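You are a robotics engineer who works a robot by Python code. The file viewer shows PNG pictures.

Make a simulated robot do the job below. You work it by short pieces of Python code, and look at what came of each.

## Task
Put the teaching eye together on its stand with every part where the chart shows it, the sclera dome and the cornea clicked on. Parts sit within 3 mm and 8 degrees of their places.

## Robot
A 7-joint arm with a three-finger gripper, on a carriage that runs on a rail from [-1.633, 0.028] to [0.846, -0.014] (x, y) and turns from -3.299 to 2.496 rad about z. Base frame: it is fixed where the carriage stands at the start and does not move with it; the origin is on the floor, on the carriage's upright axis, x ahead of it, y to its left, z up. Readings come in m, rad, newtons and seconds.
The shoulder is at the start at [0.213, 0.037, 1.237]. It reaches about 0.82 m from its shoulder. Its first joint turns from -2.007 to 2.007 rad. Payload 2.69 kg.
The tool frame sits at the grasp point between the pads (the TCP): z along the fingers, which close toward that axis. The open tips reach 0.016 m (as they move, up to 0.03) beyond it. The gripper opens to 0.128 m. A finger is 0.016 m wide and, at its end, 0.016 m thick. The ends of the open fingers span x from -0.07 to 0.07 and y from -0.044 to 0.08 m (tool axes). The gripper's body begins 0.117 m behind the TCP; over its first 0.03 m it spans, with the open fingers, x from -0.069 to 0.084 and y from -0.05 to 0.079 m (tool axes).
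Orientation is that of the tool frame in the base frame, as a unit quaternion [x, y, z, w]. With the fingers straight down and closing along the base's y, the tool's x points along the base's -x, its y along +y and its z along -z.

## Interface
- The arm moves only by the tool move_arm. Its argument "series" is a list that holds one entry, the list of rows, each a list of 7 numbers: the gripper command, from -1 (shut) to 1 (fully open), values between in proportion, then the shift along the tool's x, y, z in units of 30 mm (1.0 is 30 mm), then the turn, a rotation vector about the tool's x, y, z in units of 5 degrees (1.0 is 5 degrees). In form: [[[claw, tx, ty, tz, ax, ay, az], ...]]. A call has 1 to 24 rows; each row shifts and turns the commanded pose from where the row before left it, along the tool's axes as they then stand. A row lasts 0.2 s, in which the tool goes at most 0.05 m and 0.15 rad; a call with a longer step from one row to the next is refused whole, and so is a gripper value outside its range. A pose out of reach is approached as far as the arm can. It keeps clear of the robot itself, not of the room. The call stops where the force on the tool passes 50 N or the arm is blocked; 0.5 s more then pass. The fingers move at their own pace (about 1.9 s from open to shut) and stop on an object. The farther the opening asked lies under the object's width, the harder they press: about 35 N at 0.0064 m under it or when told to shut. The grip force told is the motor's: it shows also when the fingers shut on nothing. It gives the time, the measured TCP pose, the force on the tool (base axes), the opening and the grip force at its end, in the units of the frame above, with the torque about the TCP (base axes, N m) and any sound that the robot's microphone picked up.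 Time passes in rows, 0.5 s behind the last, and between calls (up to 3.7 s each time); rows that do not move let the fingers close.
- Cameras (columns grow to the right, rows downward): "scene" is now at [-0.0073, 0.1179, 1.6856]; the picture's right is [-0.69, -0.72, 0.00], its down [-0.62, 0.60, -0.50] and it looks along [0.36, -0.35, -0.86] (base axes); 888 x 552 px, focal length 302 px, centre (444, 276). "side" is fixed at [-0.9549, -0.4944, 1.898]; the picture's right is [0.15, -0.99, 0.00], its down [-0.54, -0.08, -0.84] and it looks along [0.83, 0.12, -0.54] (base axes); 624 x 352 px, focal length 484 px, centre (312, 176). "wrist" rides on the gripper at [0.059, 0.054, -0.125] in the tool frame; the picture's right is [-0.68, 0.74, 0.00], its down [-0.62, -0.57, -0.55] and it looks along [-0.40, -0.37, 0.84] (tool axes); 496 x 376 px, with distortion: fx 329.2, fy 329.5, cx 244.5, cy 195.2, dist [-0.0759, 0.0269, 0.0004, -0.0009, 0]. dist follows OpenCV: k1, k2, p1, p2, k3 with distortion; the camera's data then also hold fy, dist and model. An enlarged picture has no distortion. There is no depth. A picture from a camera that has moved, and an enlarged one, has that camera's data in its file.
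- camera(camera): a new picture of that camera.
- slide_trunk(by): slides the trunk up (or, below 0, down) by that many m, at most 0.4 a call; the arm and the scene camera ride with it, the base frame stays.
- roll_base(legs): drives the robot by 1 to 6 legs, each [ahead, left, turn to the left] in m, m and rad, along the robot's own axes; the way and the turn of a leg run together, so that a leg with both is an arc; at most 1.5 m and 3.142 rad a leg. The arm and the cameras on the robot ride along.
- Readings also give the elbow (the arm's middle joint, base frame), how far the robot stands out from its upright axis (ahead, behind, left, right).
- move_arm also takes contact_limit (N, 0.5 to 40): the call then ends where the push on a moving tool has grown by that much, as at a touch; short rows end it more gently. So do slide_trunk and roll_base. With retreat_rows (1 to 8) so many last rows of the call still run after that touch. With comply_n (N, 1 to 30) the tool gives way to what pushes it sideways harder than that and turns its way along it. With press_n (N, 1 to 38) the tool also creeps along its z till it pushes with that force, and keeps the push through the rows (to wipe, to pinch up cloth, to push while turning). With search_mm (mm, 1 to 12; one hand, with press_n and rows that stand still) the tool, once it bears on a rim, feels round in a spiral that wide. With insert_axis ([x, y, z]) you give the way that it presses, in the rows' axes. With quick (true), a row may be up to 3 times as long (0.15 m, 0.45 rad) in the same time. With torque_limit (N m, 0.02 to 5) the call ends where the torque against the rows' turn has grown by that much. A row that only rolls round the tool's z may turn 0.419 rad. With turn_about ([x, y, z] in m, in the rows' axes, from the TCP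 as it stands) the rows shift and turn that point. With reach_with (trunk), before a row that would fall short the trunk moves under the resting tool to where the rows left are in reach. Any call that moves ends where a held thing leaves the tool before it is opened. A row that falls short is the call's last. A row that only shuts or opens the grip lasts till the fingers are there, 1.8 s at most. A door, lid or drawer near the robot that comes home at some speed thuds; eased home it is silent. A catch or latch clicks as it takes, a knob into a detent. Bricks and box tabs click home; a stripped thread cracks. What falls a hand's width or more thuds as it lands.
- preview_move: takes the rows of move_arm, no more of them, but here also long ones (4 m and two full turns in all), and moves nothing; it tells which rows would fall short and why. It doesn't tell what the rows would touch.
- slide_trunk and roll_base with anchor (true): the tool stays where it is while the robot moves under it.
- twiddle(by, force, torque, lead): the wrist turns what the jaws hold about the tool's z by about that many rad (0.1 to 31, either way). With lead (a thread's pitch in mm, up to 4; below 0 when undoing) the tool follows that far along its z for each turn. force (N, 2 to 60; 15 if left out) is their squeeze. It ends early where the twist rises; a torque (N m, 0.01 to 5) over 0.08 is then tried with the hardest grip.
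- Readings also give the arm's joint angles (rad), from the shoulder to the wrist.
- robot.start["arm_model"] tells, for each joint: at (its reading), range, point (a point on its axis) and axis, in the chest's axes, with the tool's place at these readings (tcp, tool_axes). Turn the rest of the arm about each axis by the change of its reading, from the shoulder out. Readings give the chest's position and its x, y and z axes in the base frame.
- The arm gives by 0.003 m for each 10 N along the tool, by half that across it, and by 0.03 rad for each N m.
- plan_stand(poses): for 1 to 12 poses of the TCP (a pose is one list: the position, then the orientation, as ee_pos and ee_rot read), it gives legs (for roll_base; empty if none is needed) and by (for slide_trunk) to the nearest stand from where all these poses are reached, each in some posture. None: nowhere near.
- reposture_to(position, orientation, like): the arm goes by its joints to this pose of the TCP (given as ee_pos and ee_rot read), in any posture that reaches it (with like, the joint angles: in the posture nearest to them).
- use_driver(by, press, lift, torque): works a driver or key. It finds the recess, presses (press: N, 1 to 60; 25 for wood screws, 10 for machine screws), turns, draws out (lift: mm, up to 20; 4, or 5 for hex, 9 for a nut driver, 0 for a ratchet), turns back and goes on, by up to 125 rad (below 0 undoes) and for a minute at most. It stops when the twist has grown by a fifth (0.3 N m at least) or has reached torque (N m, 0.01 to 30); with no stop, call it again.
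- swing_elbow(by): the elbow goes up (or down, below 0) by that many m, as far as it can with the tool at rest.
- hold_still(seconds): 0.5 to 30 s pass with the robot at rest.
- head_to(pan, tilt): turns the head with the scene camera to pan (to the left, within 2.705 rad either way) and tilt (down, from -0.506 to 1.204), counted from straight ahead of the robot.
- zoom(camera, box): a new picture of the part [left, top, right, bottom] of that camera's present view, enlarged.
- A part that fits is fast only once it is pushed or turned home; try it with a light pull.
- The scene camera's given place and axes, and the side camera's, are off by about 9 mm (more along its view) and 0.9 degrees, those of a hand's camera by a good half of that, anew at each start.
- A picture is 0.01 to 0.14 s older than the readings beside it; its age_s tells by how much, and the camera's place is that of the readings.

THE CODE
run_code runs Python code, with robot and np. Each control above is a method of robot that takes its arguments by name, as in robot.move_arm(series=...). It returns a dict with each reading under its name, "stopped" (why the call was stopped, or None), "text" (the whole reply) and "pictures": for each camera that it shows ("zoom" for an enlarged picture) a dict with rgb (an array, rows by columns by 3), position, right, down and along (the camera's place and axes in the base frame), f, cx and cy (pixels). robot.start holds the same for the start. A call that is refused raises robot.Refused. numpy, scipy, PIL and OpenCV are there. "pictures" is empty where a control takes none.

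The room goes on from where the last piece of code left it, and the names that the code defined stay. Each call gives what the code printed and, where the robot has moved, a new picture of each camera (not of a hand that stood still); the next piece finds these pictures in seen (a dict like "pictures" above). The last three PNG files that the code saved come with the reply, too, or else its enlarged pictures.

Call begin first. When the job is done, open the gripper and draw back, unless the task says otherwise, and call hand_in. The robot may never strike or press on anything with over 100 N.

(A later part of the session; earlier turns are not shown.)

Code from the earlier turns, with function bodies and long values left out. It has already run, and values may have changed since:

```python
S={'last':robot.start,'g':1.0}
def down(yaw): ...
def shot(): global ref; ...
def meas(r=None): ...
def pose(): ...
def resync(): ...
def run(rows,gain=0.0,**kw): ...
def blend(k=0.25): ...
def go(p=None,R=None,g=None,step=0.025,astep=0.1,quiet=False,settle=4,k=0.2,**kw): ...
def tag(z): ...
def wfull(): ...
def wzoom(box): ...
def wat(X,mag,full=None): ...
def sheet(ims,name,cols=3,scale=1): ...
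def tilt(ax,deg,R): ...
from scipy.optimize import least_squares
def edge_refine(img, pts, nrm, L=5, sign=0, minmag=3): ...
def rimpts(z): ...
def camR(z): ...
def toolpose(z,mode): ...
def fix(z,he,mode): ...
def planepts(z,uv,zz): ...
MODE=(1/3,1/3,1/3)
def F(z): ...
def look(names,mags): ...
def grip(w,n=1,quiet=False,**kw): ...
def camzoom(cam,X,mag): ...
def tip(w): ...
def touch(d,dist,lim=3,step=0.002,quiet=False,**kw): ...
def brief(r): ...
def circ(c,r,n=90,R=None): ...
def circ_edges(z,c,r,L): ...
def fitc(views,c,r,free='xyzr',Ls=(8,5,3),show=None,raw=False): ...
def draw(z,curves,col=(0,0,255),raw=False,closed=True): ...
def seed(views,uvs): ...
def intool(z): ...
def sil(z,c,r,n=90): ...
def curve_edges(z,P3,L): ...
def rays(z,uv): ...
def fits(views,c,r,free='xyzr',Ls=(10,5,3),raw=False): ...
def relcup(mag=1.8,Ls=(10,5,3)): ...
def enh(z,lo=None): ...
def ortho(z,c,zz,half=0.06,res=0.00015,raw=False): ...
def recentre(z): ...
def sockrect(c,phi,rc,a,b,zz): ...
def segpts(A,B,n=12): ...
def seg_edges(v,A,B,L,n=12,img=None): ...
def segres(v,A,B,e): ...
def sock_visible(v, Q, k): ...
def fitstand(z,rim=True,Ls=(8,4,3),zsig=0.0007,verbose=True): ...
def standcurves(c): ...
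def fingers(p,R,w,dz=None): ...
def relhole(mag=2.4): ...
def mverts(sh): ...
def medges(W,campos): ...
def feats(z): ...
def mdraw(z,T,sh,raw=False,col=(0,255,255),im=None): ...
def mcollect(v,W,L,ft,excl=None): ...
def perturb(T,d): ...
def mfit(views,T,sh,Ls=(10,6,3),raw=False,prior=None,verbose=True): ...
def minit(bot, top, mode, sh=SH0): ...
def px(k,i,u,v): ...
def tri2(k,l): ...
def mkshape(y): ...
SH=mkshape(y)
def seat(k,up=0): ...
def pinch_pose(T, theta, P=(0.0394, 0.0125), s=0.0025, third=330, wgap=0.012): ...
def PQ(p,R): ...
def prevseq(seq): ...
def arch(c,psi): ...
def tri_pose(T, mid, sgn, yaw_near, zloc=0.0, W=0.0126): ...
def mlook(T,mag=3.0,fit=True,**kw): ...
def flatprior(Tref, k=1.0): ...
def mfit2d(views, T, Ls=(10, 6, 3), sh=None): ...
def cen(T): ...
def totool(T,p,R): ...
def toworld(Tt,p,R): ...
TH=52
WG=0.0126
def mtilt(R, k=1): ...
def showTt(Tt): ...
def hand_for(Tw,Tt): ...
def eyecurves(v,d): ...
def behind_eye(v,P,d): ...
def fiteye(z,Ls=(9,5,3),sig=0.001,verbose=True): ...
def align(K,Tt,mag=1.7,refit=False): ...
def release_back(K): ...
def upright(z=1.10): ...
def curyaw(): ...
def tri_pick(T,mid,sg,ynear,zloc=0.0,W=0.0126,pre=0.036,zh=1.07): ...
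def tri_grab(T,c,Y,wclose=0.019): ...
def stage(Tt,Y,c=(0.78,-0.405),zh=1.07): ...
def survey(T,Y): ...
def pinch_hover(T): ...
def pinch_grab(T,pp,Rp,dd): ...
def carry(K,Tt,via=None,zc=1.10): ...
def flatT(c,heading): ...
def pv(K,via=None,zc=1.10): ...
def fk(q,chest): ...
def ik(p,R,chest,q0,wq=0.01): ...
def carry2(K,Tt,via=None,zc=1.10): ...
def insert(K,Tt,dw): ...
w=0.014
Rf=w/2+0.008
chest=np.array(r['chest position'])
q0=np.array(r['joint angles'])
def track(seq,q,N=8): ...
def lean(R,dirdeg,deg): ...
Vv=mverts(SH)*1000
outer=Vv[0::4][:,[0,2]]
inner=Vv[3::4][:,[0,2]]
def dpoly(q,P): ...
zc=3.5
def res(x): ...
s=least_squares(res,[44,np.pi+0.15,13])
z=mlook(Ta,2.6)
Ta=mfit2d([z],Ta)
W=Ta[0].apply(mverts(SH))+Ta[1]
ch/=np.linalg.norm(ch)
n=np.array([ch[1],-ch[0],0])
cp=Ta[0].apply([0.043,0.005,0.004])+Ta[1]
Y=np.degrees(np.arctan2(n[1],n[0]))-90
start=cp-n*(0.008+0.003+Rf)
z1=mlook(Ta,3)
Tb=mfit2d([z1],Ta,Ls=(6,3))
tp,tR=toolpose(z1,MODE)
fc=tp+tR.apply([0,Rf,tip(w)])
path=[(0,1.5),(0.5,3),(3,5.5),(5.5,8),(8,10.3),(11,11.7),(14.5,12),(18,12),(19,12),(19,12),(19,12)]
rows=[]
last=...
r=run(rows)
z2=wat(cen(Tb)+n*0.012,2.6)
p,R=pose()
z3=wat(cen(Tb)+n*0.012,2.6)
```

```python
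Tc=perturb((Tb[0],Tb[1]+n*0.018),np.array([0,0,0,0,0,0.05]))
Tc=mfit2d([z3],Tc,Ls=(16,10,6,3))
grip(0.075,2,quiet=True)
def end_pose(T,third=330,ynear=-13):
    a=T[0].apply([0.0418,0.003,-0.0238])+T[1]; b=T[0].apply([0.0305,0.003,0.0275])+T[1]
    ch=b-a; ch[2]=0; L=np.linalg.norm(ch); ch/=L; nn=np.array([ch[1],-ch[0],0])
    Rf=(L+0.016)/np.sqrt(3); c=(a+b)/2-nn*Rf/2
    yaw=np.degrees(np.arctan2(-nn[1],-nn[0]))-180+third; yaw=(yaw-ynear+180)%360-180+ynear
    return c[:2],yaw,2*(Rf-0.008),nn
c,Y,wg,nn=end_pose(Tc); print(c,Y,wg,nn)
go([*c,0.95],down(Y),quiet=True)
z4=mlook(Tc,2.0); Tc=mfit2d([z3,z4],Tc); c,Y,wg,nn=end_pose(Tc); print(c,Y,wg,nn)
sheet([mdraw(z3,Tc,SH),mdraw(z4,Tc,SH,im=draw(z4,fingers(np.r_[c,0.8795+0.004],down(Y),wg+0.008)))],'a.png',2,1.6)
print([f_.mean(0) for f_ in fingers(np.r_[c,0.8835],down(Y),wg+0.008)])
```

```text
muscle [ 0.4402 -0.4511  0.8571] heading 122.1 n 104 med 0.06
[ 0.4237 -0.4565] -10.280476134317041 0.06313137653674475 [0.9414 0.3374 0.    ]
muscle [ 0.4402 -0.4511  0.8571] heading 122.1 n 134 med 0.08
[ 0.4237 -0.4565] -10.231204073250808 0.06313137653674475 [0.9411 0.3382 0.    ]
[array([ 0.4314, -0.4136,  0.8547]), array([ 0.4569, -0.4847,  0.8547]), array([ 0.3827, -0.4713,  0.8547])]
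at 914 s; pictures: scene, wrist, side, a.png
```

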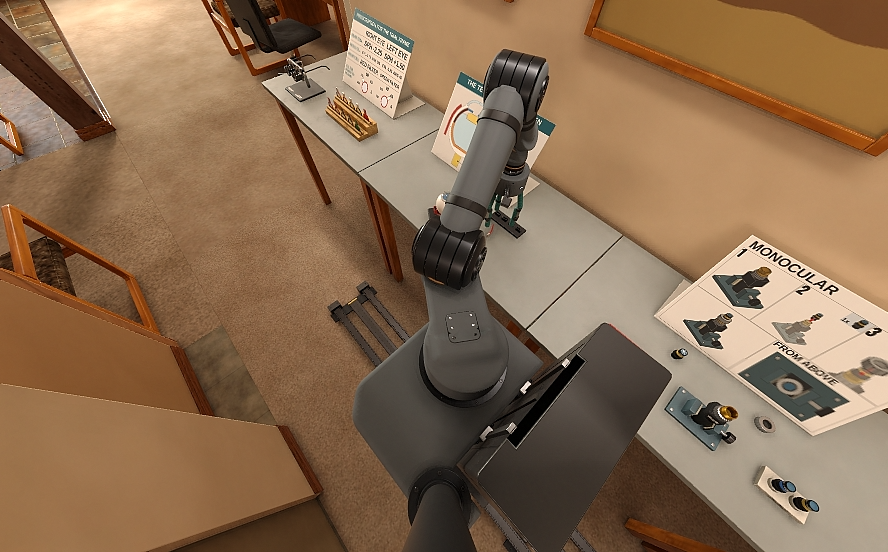

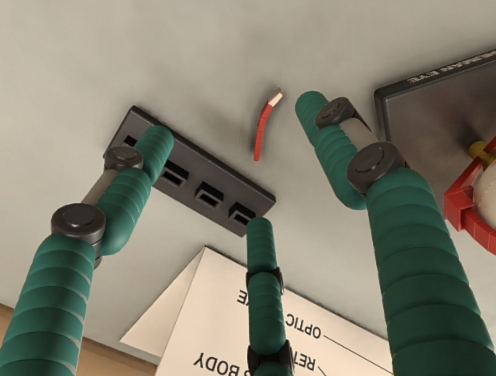

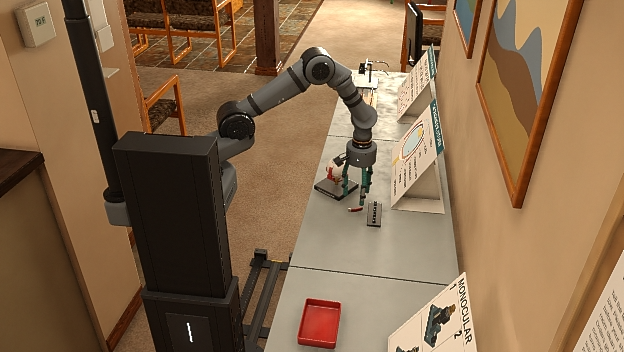

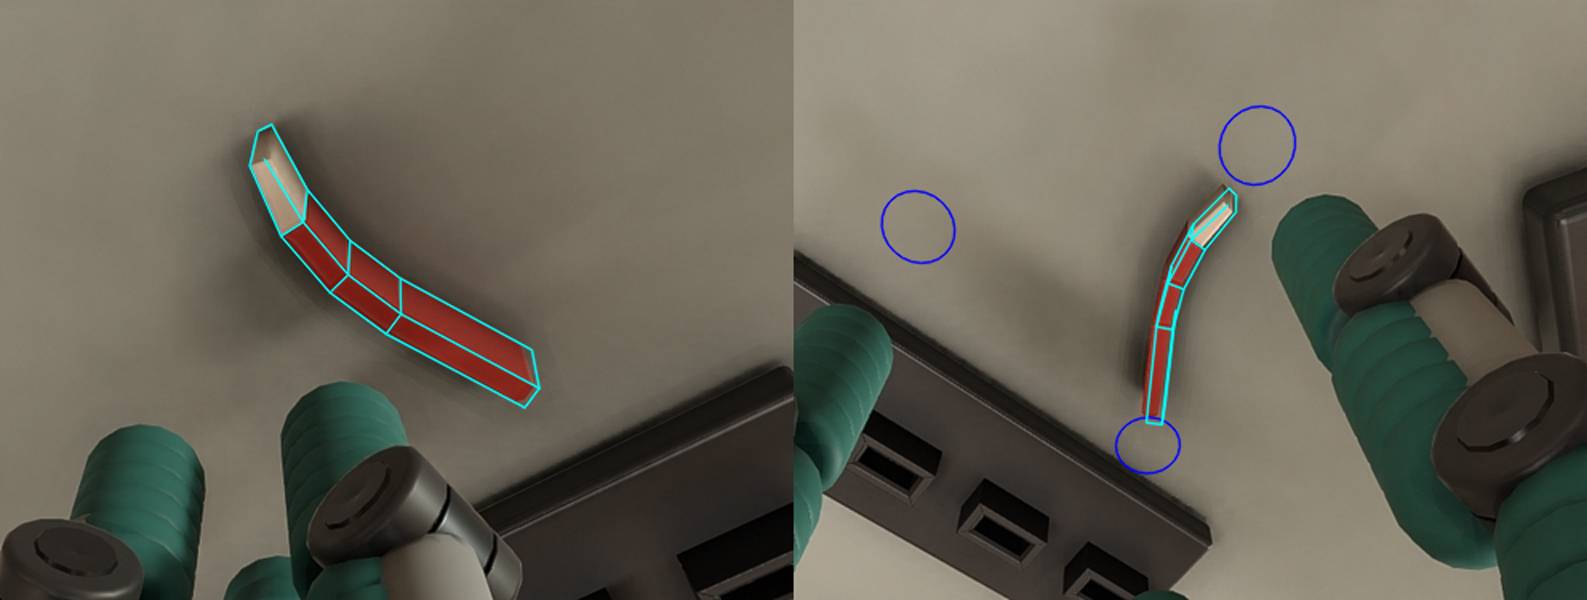

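```python
grip(wg+0.007,2,quiet=True)
go([*c,0.905],down(Y),step=0.008)
z5=mlook(Tc,1.8); T5=mfit2d([z5],Tc,Ls=(6,3)); c2,Y2,_,_=end_pose(T5); tp,tR=toolpose(z5,MODE); print('offset',(c2-tp[:2])*1000,Y2)
z6=wat([0.457,-0.488,0.853],5)
sheet([mdraw(z5,T5,SH,im=draw(z5,fingers(np.r_[tp[:2],0.8825],tR,wg+0.007))),draw(z6,fingers(np.r_[tp[:2],0.8825],tR,wg+0.007))],'a.png',2,1.8)
r=robot.hold_still(seconds=0.5); chest=np.array(r['chest position']); q0=np.array(r['joint angles'])
for L in [-135,-150,-180]:
  for cs in [(0.27,-0.40),(0.30,-0.38)]:
    cs=np.array(cs); Y1=Y+(L-19.8); d=np.array([np.cos(np.radians(L)),np.sin(np.radians(L))])
    seq=[([*cs,0.96],down((Y+Y1)/2)),([*cs,0.96],down(Y1)),([*cs,0.96],lean(down(Y1),L,60)),([*(cs+d*0.02),0.89],lean(down(Y1),L,60))]
    o,wv,mq=track(seq,q0,5); print(L,cs,Y1,round(wv,3),round(mq,2),o[-1].round(2), fk(o[-1],chest)[2][5].round(2))
```

```text
err mm [-1.4 -1.1  0.6] deg [ 0.    0.   -0.32] pos [ 0.4223 -0.4576  0.9056] F [-0.1, 0.6, 0.4] T [0.01, 0.01, 0.01] open 0.0701 gf 0.1 | mean force: [0.23, 0.1, -0.19]
muscle [ 0.4383 -0.4516  0.8571] heading 121.4 n 66 med 0.15
offset [-1.6366 -0.0444] -10.89023451118868
-135 [ 0.27 -0.4 ] -165.03120407325082 0.0 0.34 [ 1.34  0.45  1.62  0.94 -0.12  1.88  0.22] [ 0.08 -0.59  1.03]
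-135 [ 0.3  -0.38] -165.03120407325082 0.0 0.38 [ 1.2   0.57  1.57  1.09 -0.05  1.76  0.24] [ 0.11 -0.57  1.03]
-150 [ 0.27 -0.4 ] -180.03120407325082 0.0 0.42 [1.21 0.76 1.54 1.19 0.07 1.66 0.27] [ 0.04 -0.53  1.03]
-150 [ 0.3  -0.38] -180.03120407325082 0.0 0.47 [1.07 0.88 1.51 1.29 0.12 1.58 0.27] [ 0.07 -0.51  1.03]
-180 [ 0.27 -0.4 ] -210.03120407325082 0.0 0.55 [0.8  1.48 1.47 1.43 0.37 1.43 0.3 ] [ 0.01 -0.4   1.03]
-180 [ 0.3  -0.38] -210.03120407325082 0.0 0.59 [0.62 1.64 1.47 1.47 0.41 1.4  0.3 ] [ 0.04 -0.38  1.03]
at 918 s; pictures: scene, wrist, side, a.png
```

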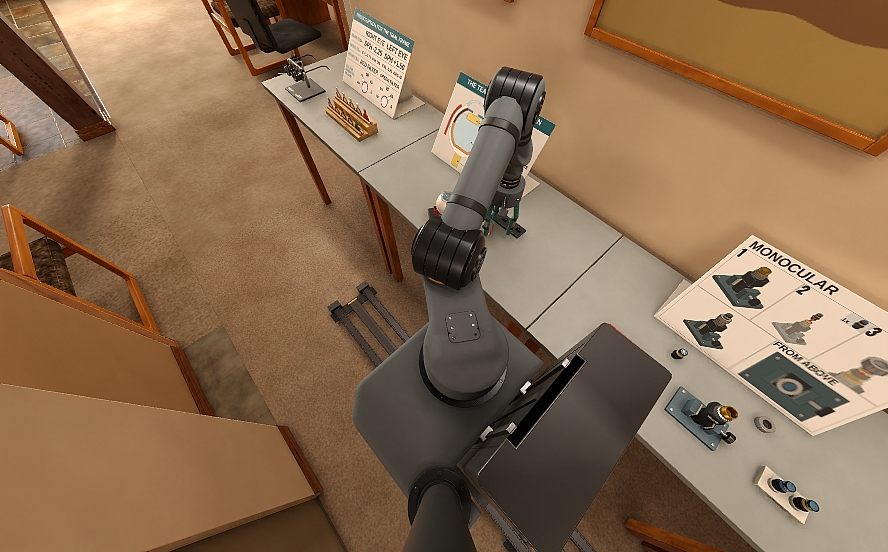

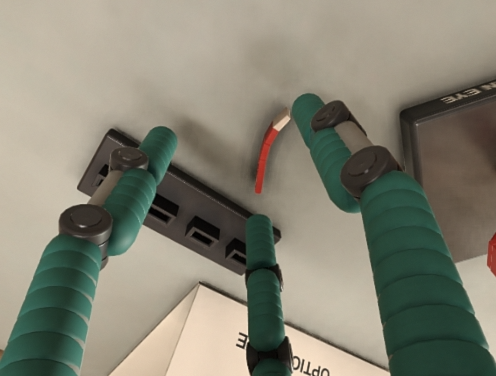

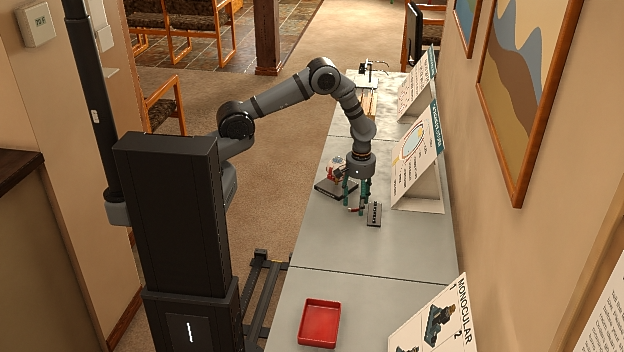

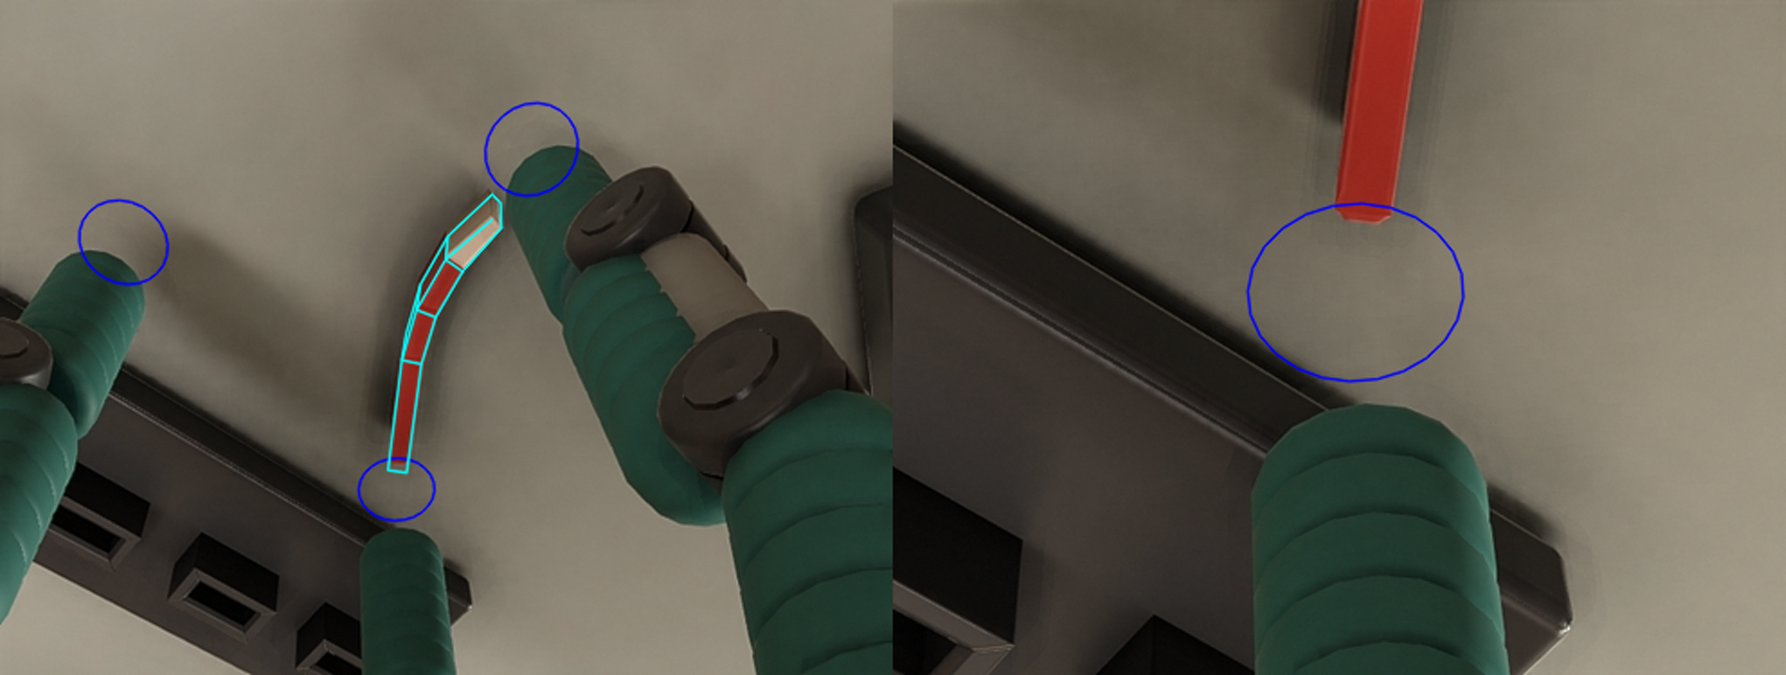

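```python
p,R=pose(); d=(c2-tp[:2])*0.6
go([p[0]+d[0],p[1]+d[1]+0.0003,0.8838],down(Y),step=0.002,contact_limit=2.5,k=0)
za=mlook(T5,1.8)
r=grip(wg+0.002,2)
zb=mlook(T5,1.8)
r=grip(wg-0.004,3)
zc_=mlook(T5,1.8)
sheet([za,zb,zc_],'a.png',3,1.3)
```

```text
err mm [0.1 0.2 1.5] deg [ 0.11 -0.01  0.25] pos [ 0.4225 -0.4563  0.8853] F [0.0, 0.5, 0.0] T [-0.02, 0.02, 0.03] open 0.0701 gf 0.0 | mean force: [0.07, -0.27, -0.08]
pos [ 0.4224 -0.4563  0.8853] F [-0.3, 0.9, -0.4] T [-0.02, -0.01, 0.0] open 0.0657 gf 0.1 | mean force: [0.23, -0.14, -0.16]
pos [ 0.4224 -0.4563  0.8853] F [0.2, -0.1, 0.0] T [0.0, -0.01, 0.02] open 0.0598 gf 0.2 | mean force: [0.03, 0.19, 0.13]
at 924 s; pictures: scene, wrist, side, a.png
```

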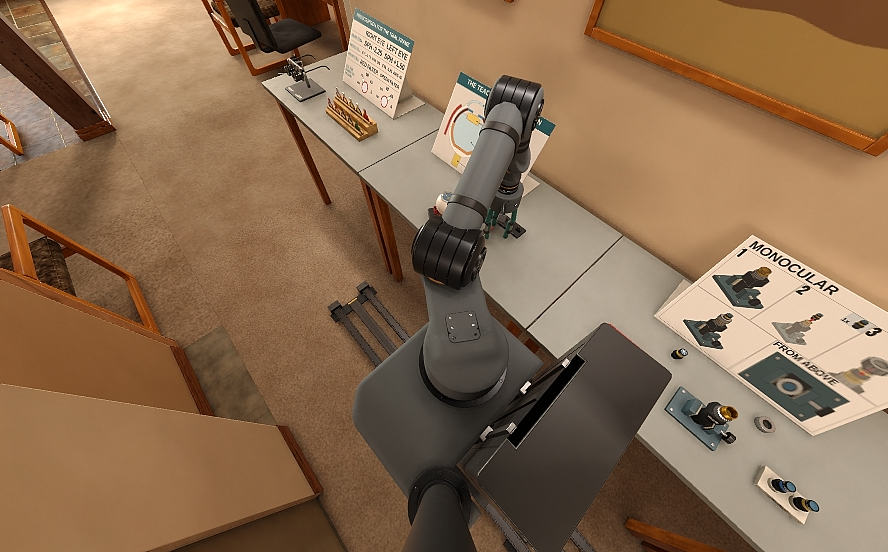

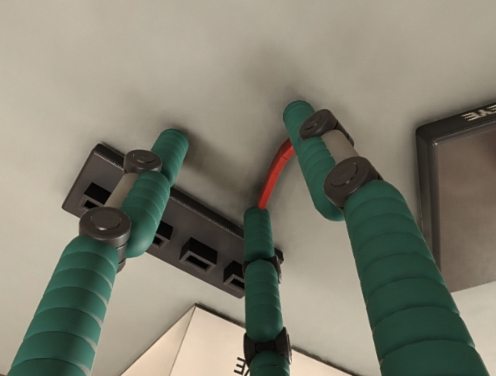

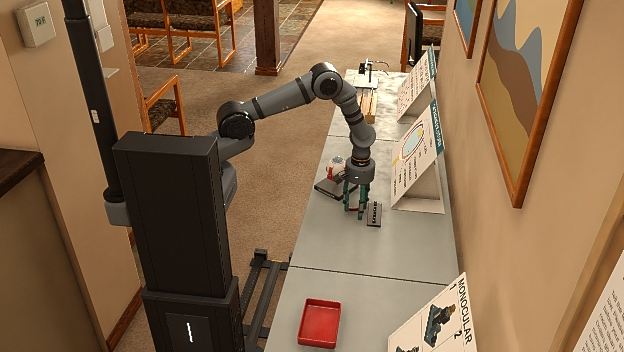

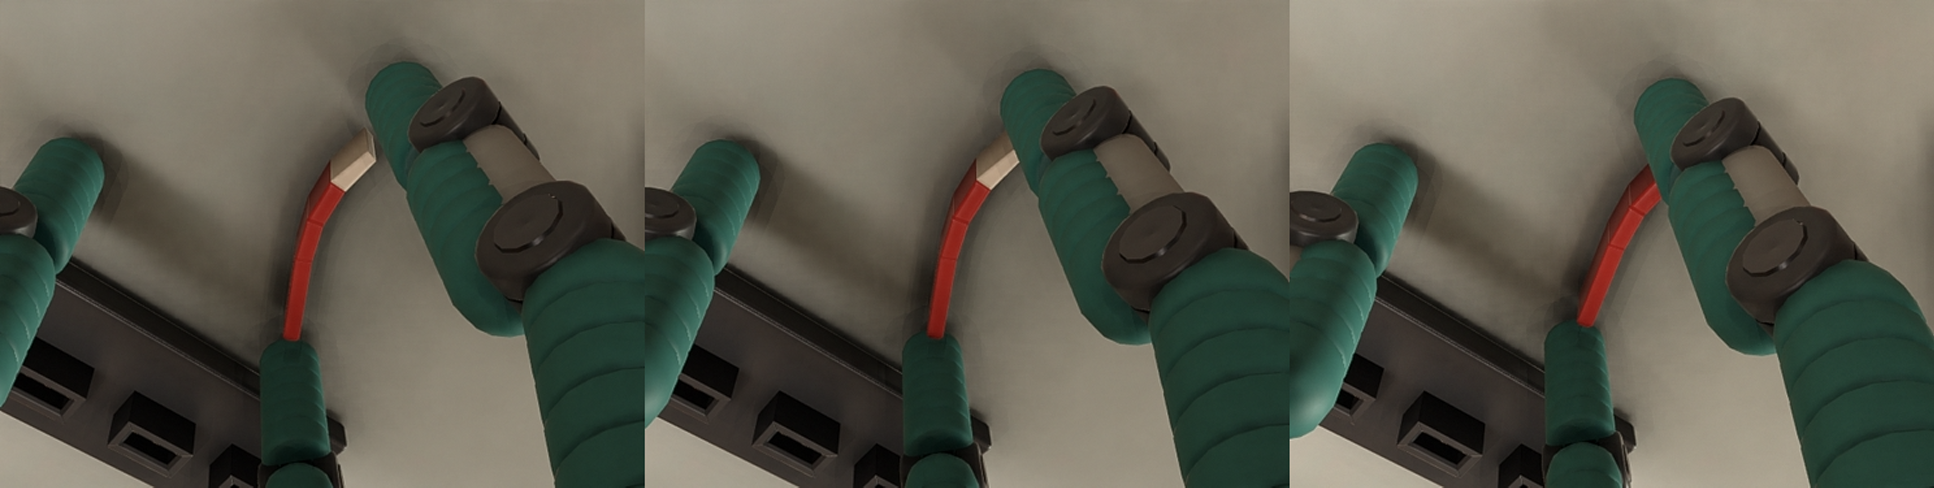

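```python
ims=[]
for zz,ww,T0 in [(za,0.0701,T5),(zb,0.0657,T5),(zc_,0.0598,perturb(T5,np.array([0.003,0.001,0,0,0,-0.17])))]:
    Tn=mfit2d([zz],T0,Ls=(8,6,3)); tp,tR=toolpose(zz,MODE)
    fs=fingers(tp,tR,ww); print([ (Tn[0].inv().apply(f_.mean(0)-Tn[1])*1000).round(1) for f_ in fs])
    ims.append(mdraw(zz,Tn,SH,im=draw(zz,fs)))
sheet(ims,'a.png',3,1.3)
zs=camzoom('side',cen(Tn),6); zs2=camzoom('scene',cen(Tn),6)
sheet([zs,zs2],'b.png',2,1.1)
```

```text
muscle [ 0.4383 -0.4511  0.8571] heading 120.9 n 64 med 0.2
[array([26.7, -1.9, 38.2]), array([ 41.1,  -2.3, -35. ]), array([96.9,  5.4, 13.9])]
muscle [ 0.438  -0.4506  0.8571] heading 120.3 n 57 med 0.16
[array([28.6, -2.1, 36.1]), array([ 41.5,  -2.6, -33.4]), array([94.9,  4.8, 12.3])]
muscle [ 0.4418 -0.4501  0.8571] heading 114.3 n 47 med 0.27
[array([37.6, -1.5, 35.8]), array([ 42.7,  -2.7, -29.7]), array([96.4,  4.5,  7.4])]
at 924 s; pictures: a.png, b.png
```

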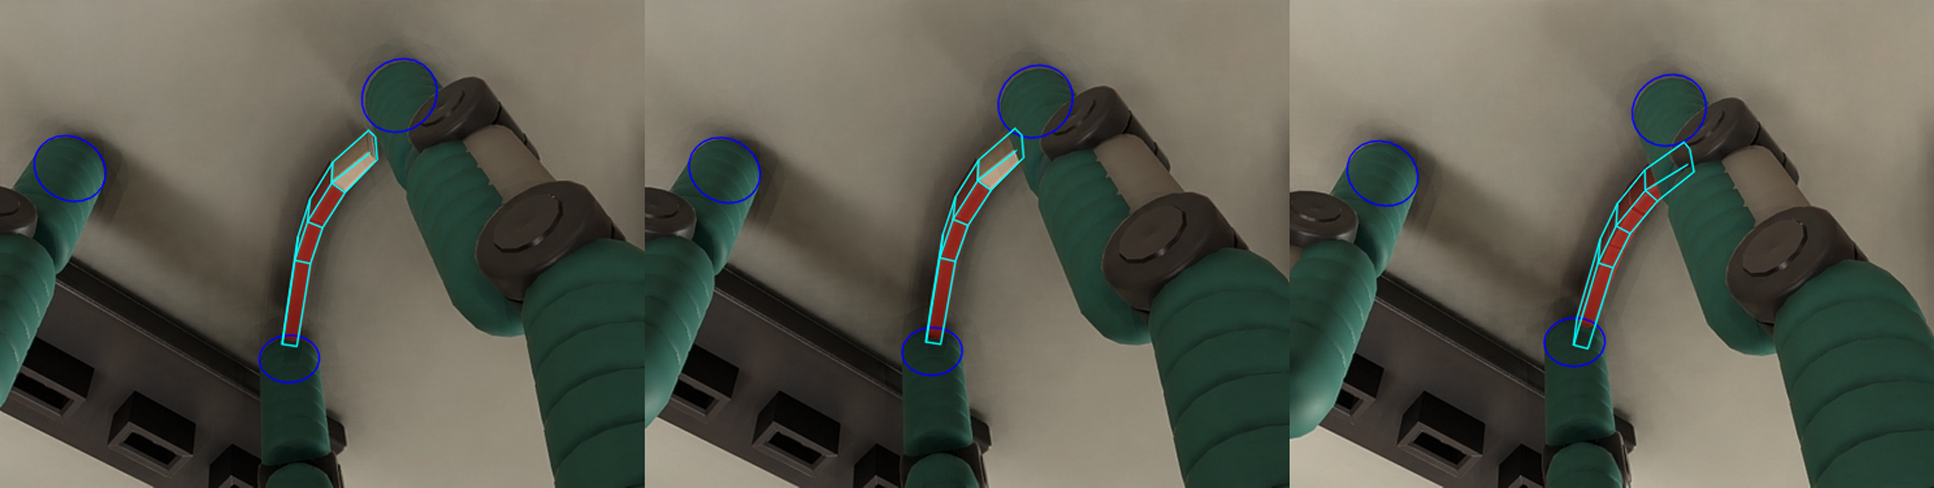

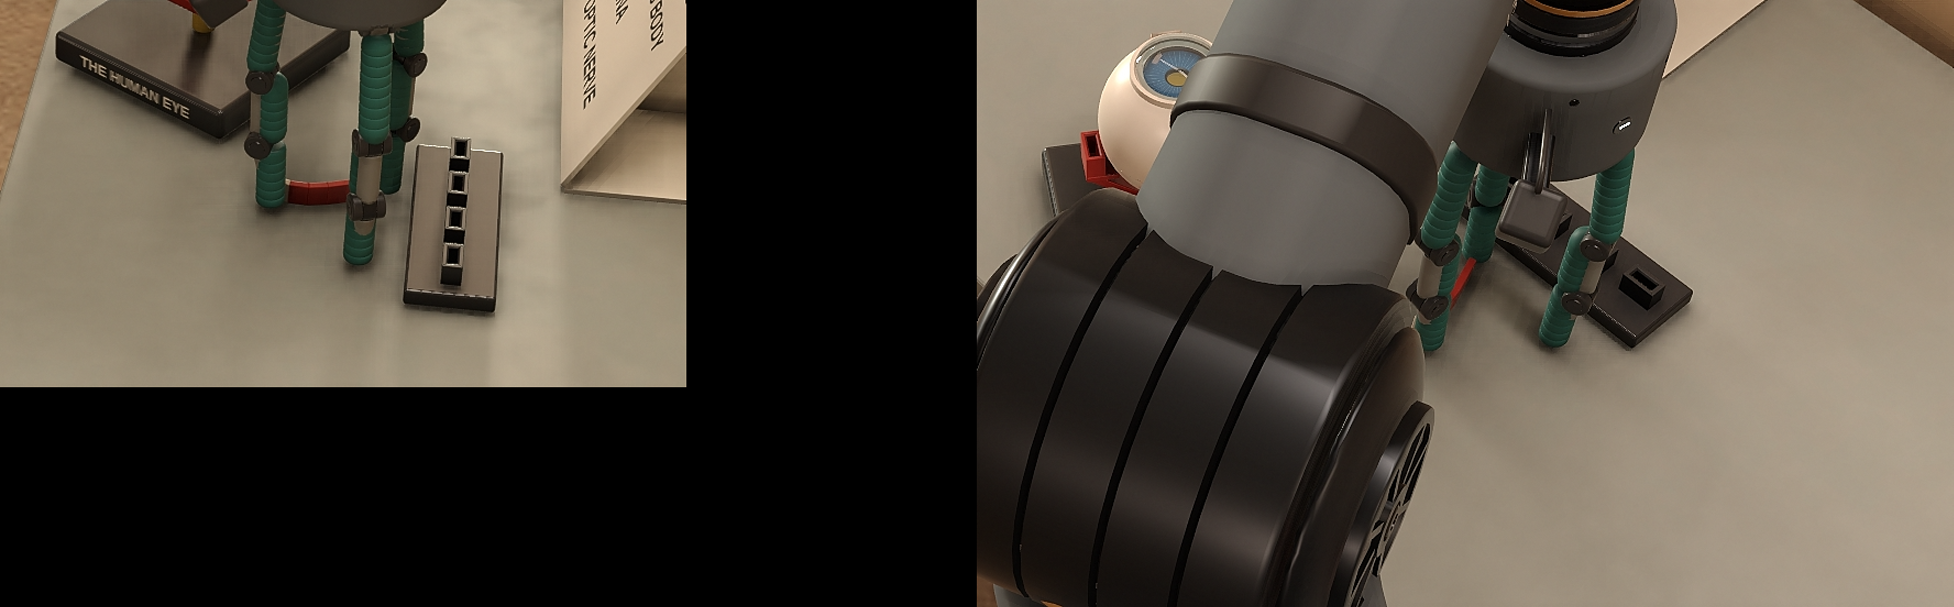

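```python
p,R=pose(); grip(0.068,2,quiet=True)
go(p+[0,0,0.05],R,step=0.006,quiet=True)
z1=mlook(Tn,2.8); Td=mfit2d([z1],Tn,Ls=(16,10,6,3))
w=0.03; grip(w,2,quiet=True)
go([0.41,-0.43,0.935],down(-77),quiet=True)
z2=mlook(Td,2.8); Td=mfit2d([z2],Td,Ls=(16,10,6,3)); Td=mfit2d([z1,z2],Td)
sheet([mdraw(z1,Td,SH),mdraw(z2,Td,SH)],'a.png',2,1.7)
```

```text
muscle [ 0.4413 -0.4458  0.8571] heading 110.6 n 71 med 0.13
muscle [ 0.4422 -0.4457  0.8571] heading 110.8 n 77 med 0.06
muscle [ 0.4417 -0.4458  0.8571] heading 109.4 n 117 med 0.22
at 932 s; pictures: scene, wrist, side, a.png
```

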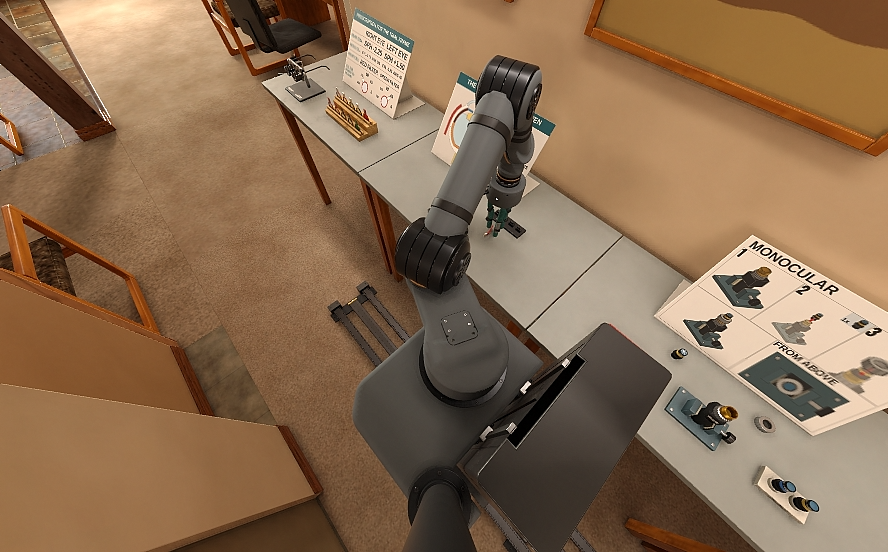

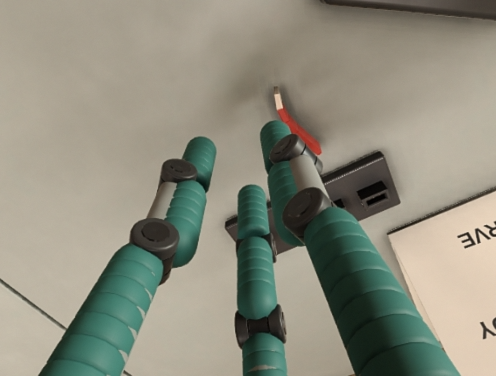

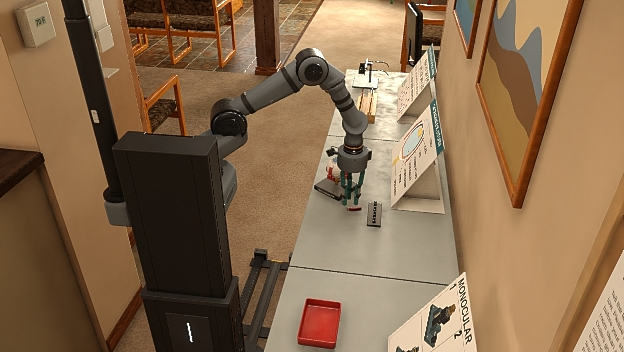

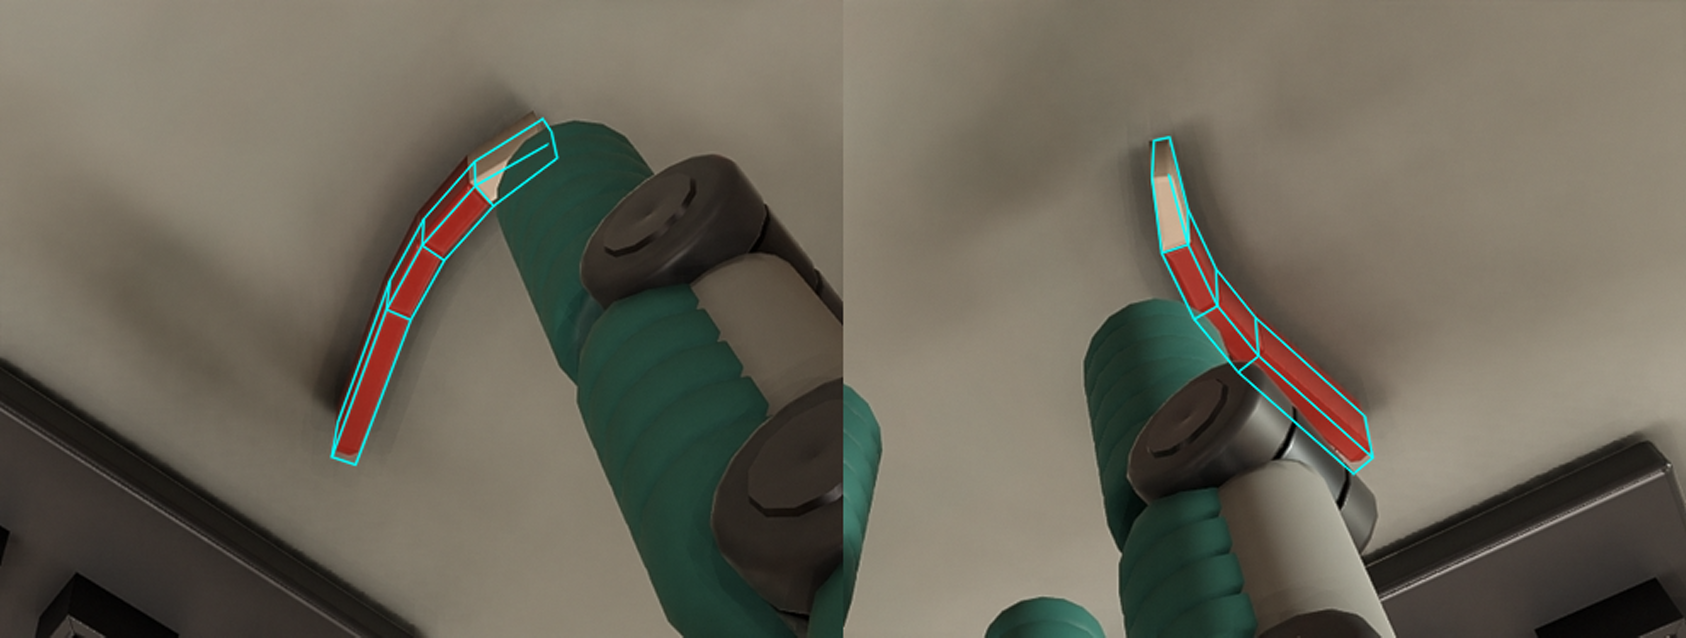

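```python
def press_pose(T,a=210,w=0.03,tilt=5,up=0.0):
    W=T[0].apply(mverts(SH))+T[1]; ch=W[19]-W[3]; ch[2]=0; ch/=np.linalg.norm(ch); n=np.array([ch[1],-ch[0],0])
    an=np.degrees(np.arctan2(n[1],n[0])); R=lean(down(an-180+a),an,tilt)
    top=(W[17]+W[18])/2; fc=top+ch*0.0005+[0,0,up]
    Rf=w/2+0.008; return fc-R.apply([Rf*np.cos(np.radians(a)),Rf*np.sin(np.radians(a)),tip(w)]),R,n
pp,Rp,n=press_pose(Td); print(pp,n)
t=prevseq([(pp+[0,0,0.04],down(-20),3),(pp+[0,0,0.04],Rp,3),(pp,Rp,3)]); print(t); assert 'every row' in t
go(pp+[0,0,0.04],down(-20),quiet=True); go(pp+[0,0,0.04],Rp,quiet=True)
go(pp+[0,0,0.007],Rp,step=0.005)
z1=mlook(Td,2.8); Te=mfit2d([z1],Td,Ls=(10,6,3)); tp,tR=toolpose(z1,MODE); print('offset',(press_pose(Te)[0]-tp)*1000)
sheet([z1['rgb'],mdraw(z1,Te,SH,im=draw(z1,fingers(tp,tR,w)))],'a.png',2,1.7)
```

```text
[ 0.4201 -0.4213  0.896 ] [0.9903 0.1386 0.    ]
every row is in reach
err mm [ 0.1 -0.1  1.1] deg [ 0.1  -0.06 -0.01] pos [ 0.4202 -0.4214  0.9041] F [0.9, -0.2, 0.2] T [-0.02, 0.02, 0.01] open 0.0297 gf 0.0 | mean force: [0.1, 0.0, -0.19]
muscle [ 0.4398 -0.445   0.8571] heading 109.9 n 48 med 0.23
offset [-1.9824  0.6798 -7.2792]
at 941 s; pictures: scene, wrist, side, a.png
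```

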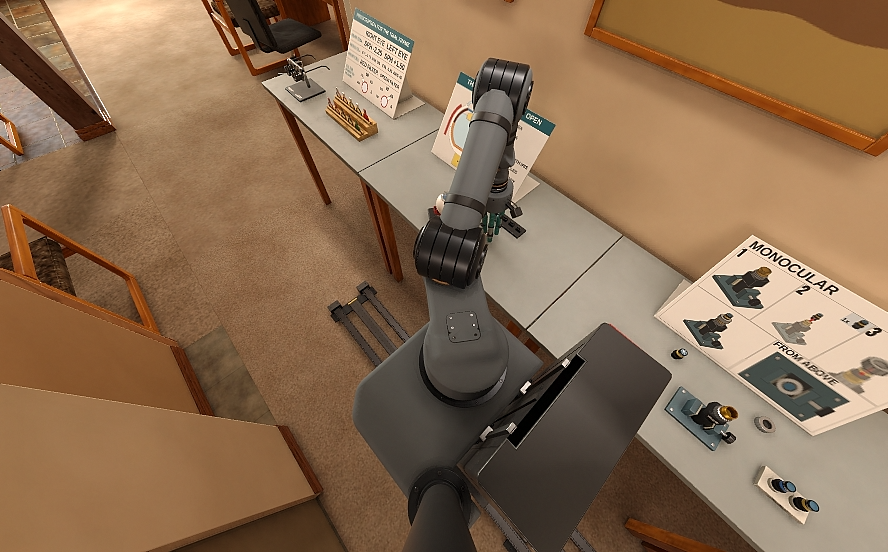

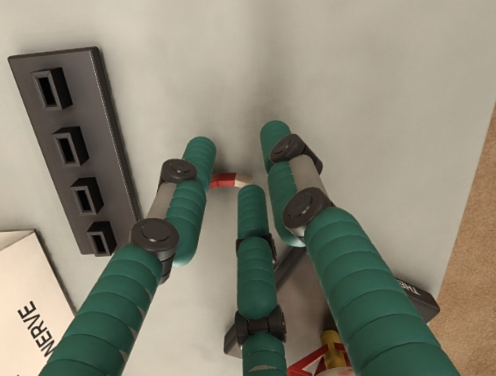

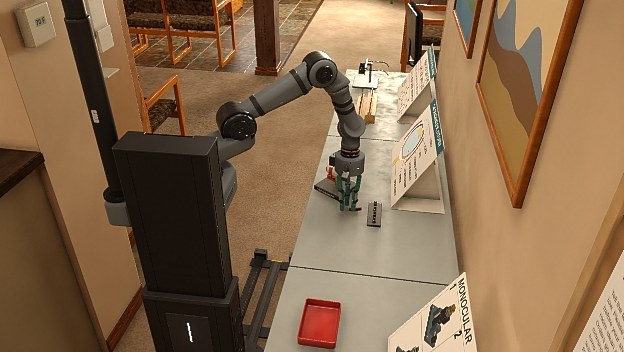

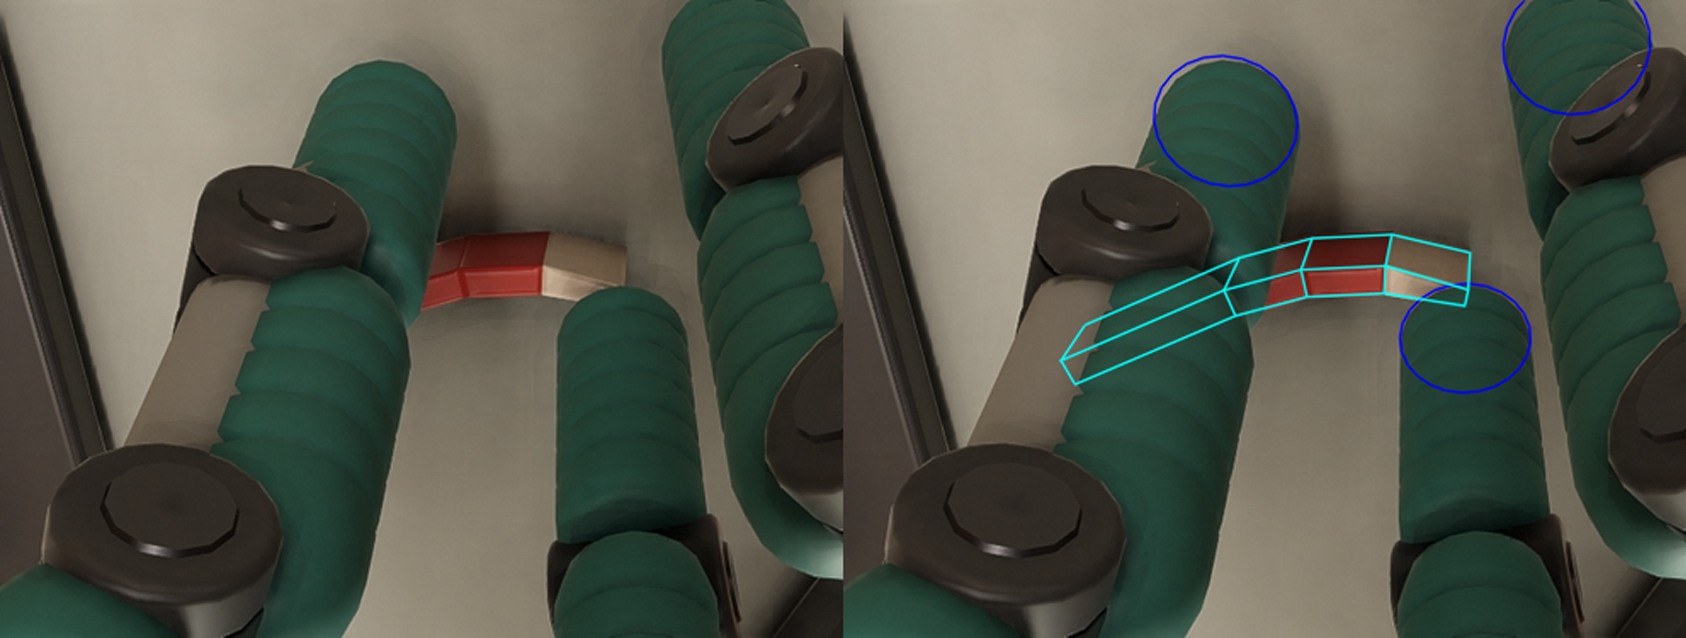

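```python
p,R=pose(); go(p+[-0.0012,0.001,-0.004],R,step=0.001,k=0,quiet=True)
r=touch([0,0,-1],0.007,1.8,0.0005)
z1=mlook(Te,2.8)
p,R=pose(); print(p,pp)
if r['stopped']:
    row=[S['g']]+list(map(float,R.inv().apply(n*0.0008)/0.03))+[0,0,0]
    r=run([row]*8,press_n=2); brief(r); print(r['text'][:0])
z2=mlook(Te,2.8)
sheet([z1,z2],'a.png',2,1.7)
```

```text
pos [ 0.4191 -0.4204  0.8961] F [-0.4, -0.9, 1.1] T [0.01, -0.01, -0.01] open 0.0297 gf 0.1 | stopped in row 9: the force on the tool changed by as much as was asked; the commanded pose now lies on the row's line, as far along as the tool got
[ 0.4189 -0.4203  0.8961] [ 0.4201 -0.4213  0.896 ]
pos [ 0.4256 -0.4181  0.8958] F [-0.2, 0.8, 2.4] T [0.0, -0.04, -0.03] open 0.0297 gf 0.2
at 947 s; pictures: scene, wrist, side, a.png
```

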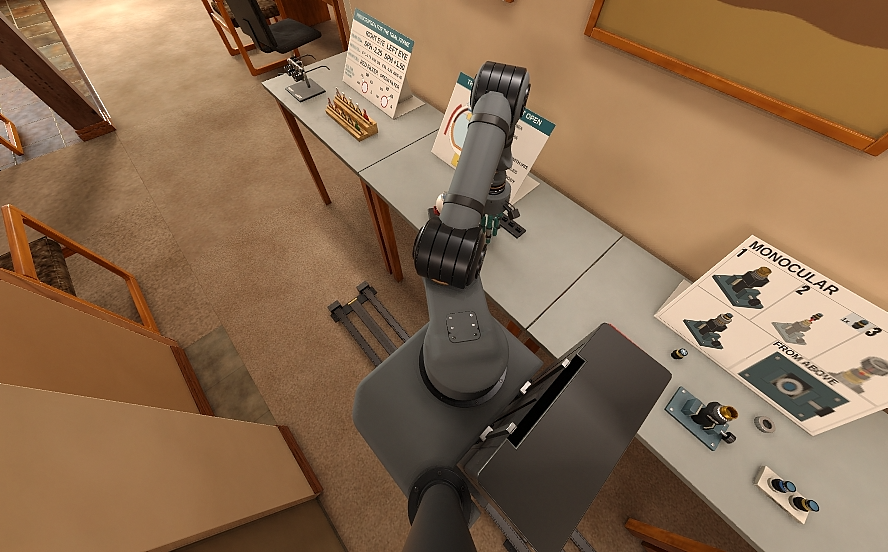

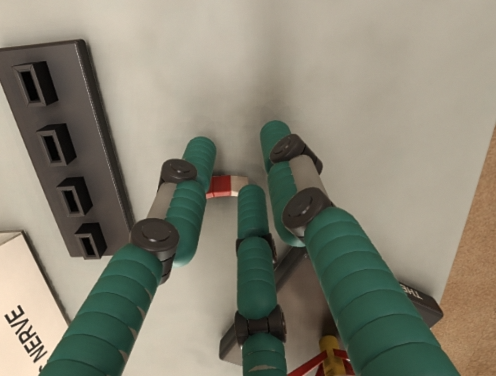

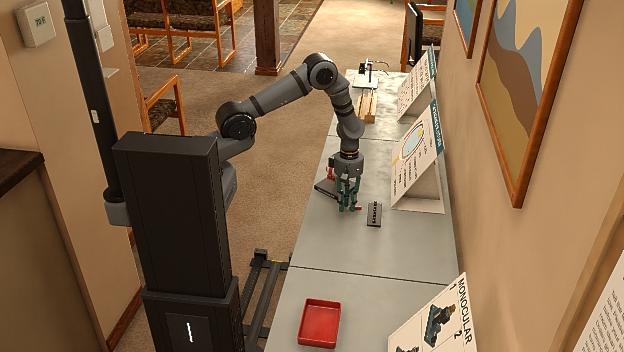

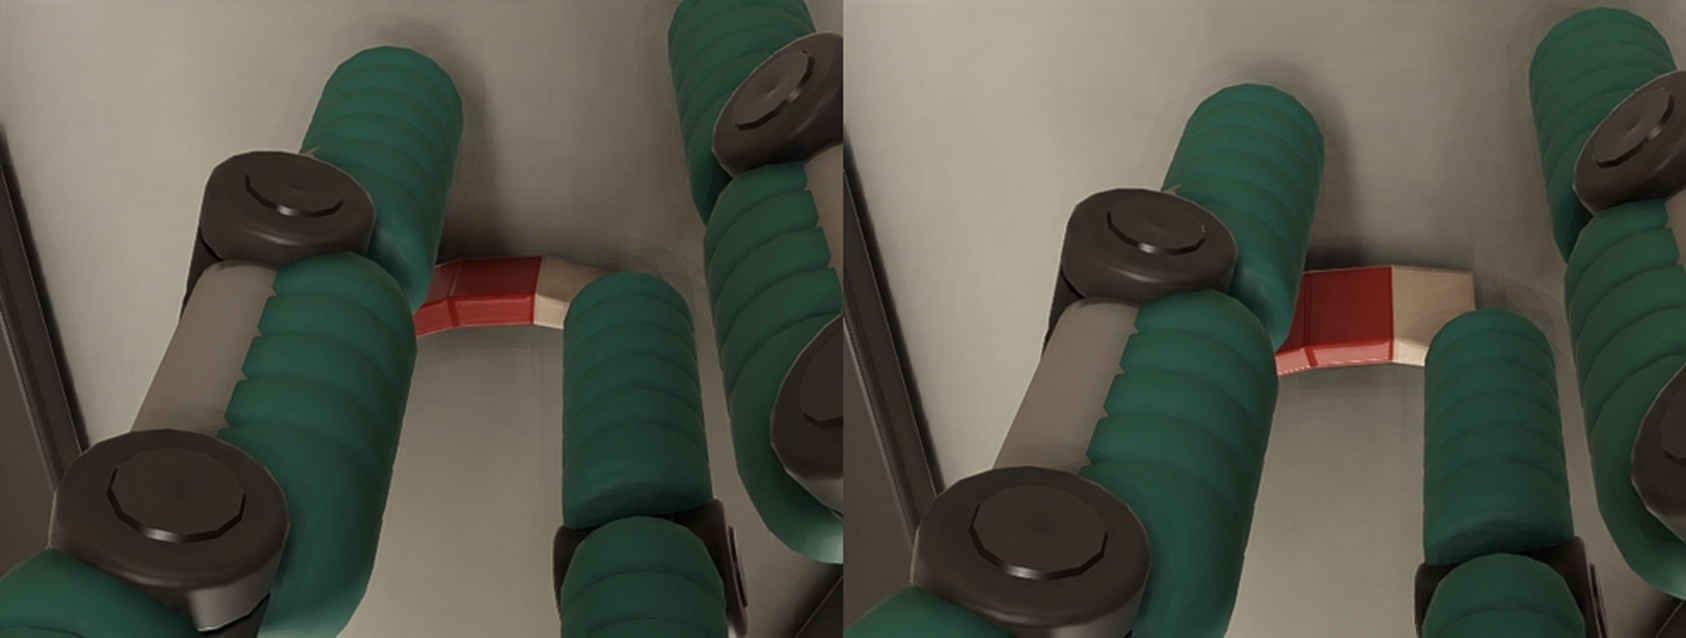

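```python
r=run([row]*8,press_n=1.3); brief(r)
z2=mlook(Te,2.6)
resync(); p,R=pose(); print(p)
sheet([z2],'a.png',1,1.7)
```

```text
pos [ 0.4305 -0.4179  0.8948] F [-1.2, 0.6, -0.4] T [0.0, -0.02, 0.01] open 0.0297 gf 0.1
[ 0.4305 -0.4179  0.8948]
at 949 s; pictures: scene, wrist, side, a.png
```

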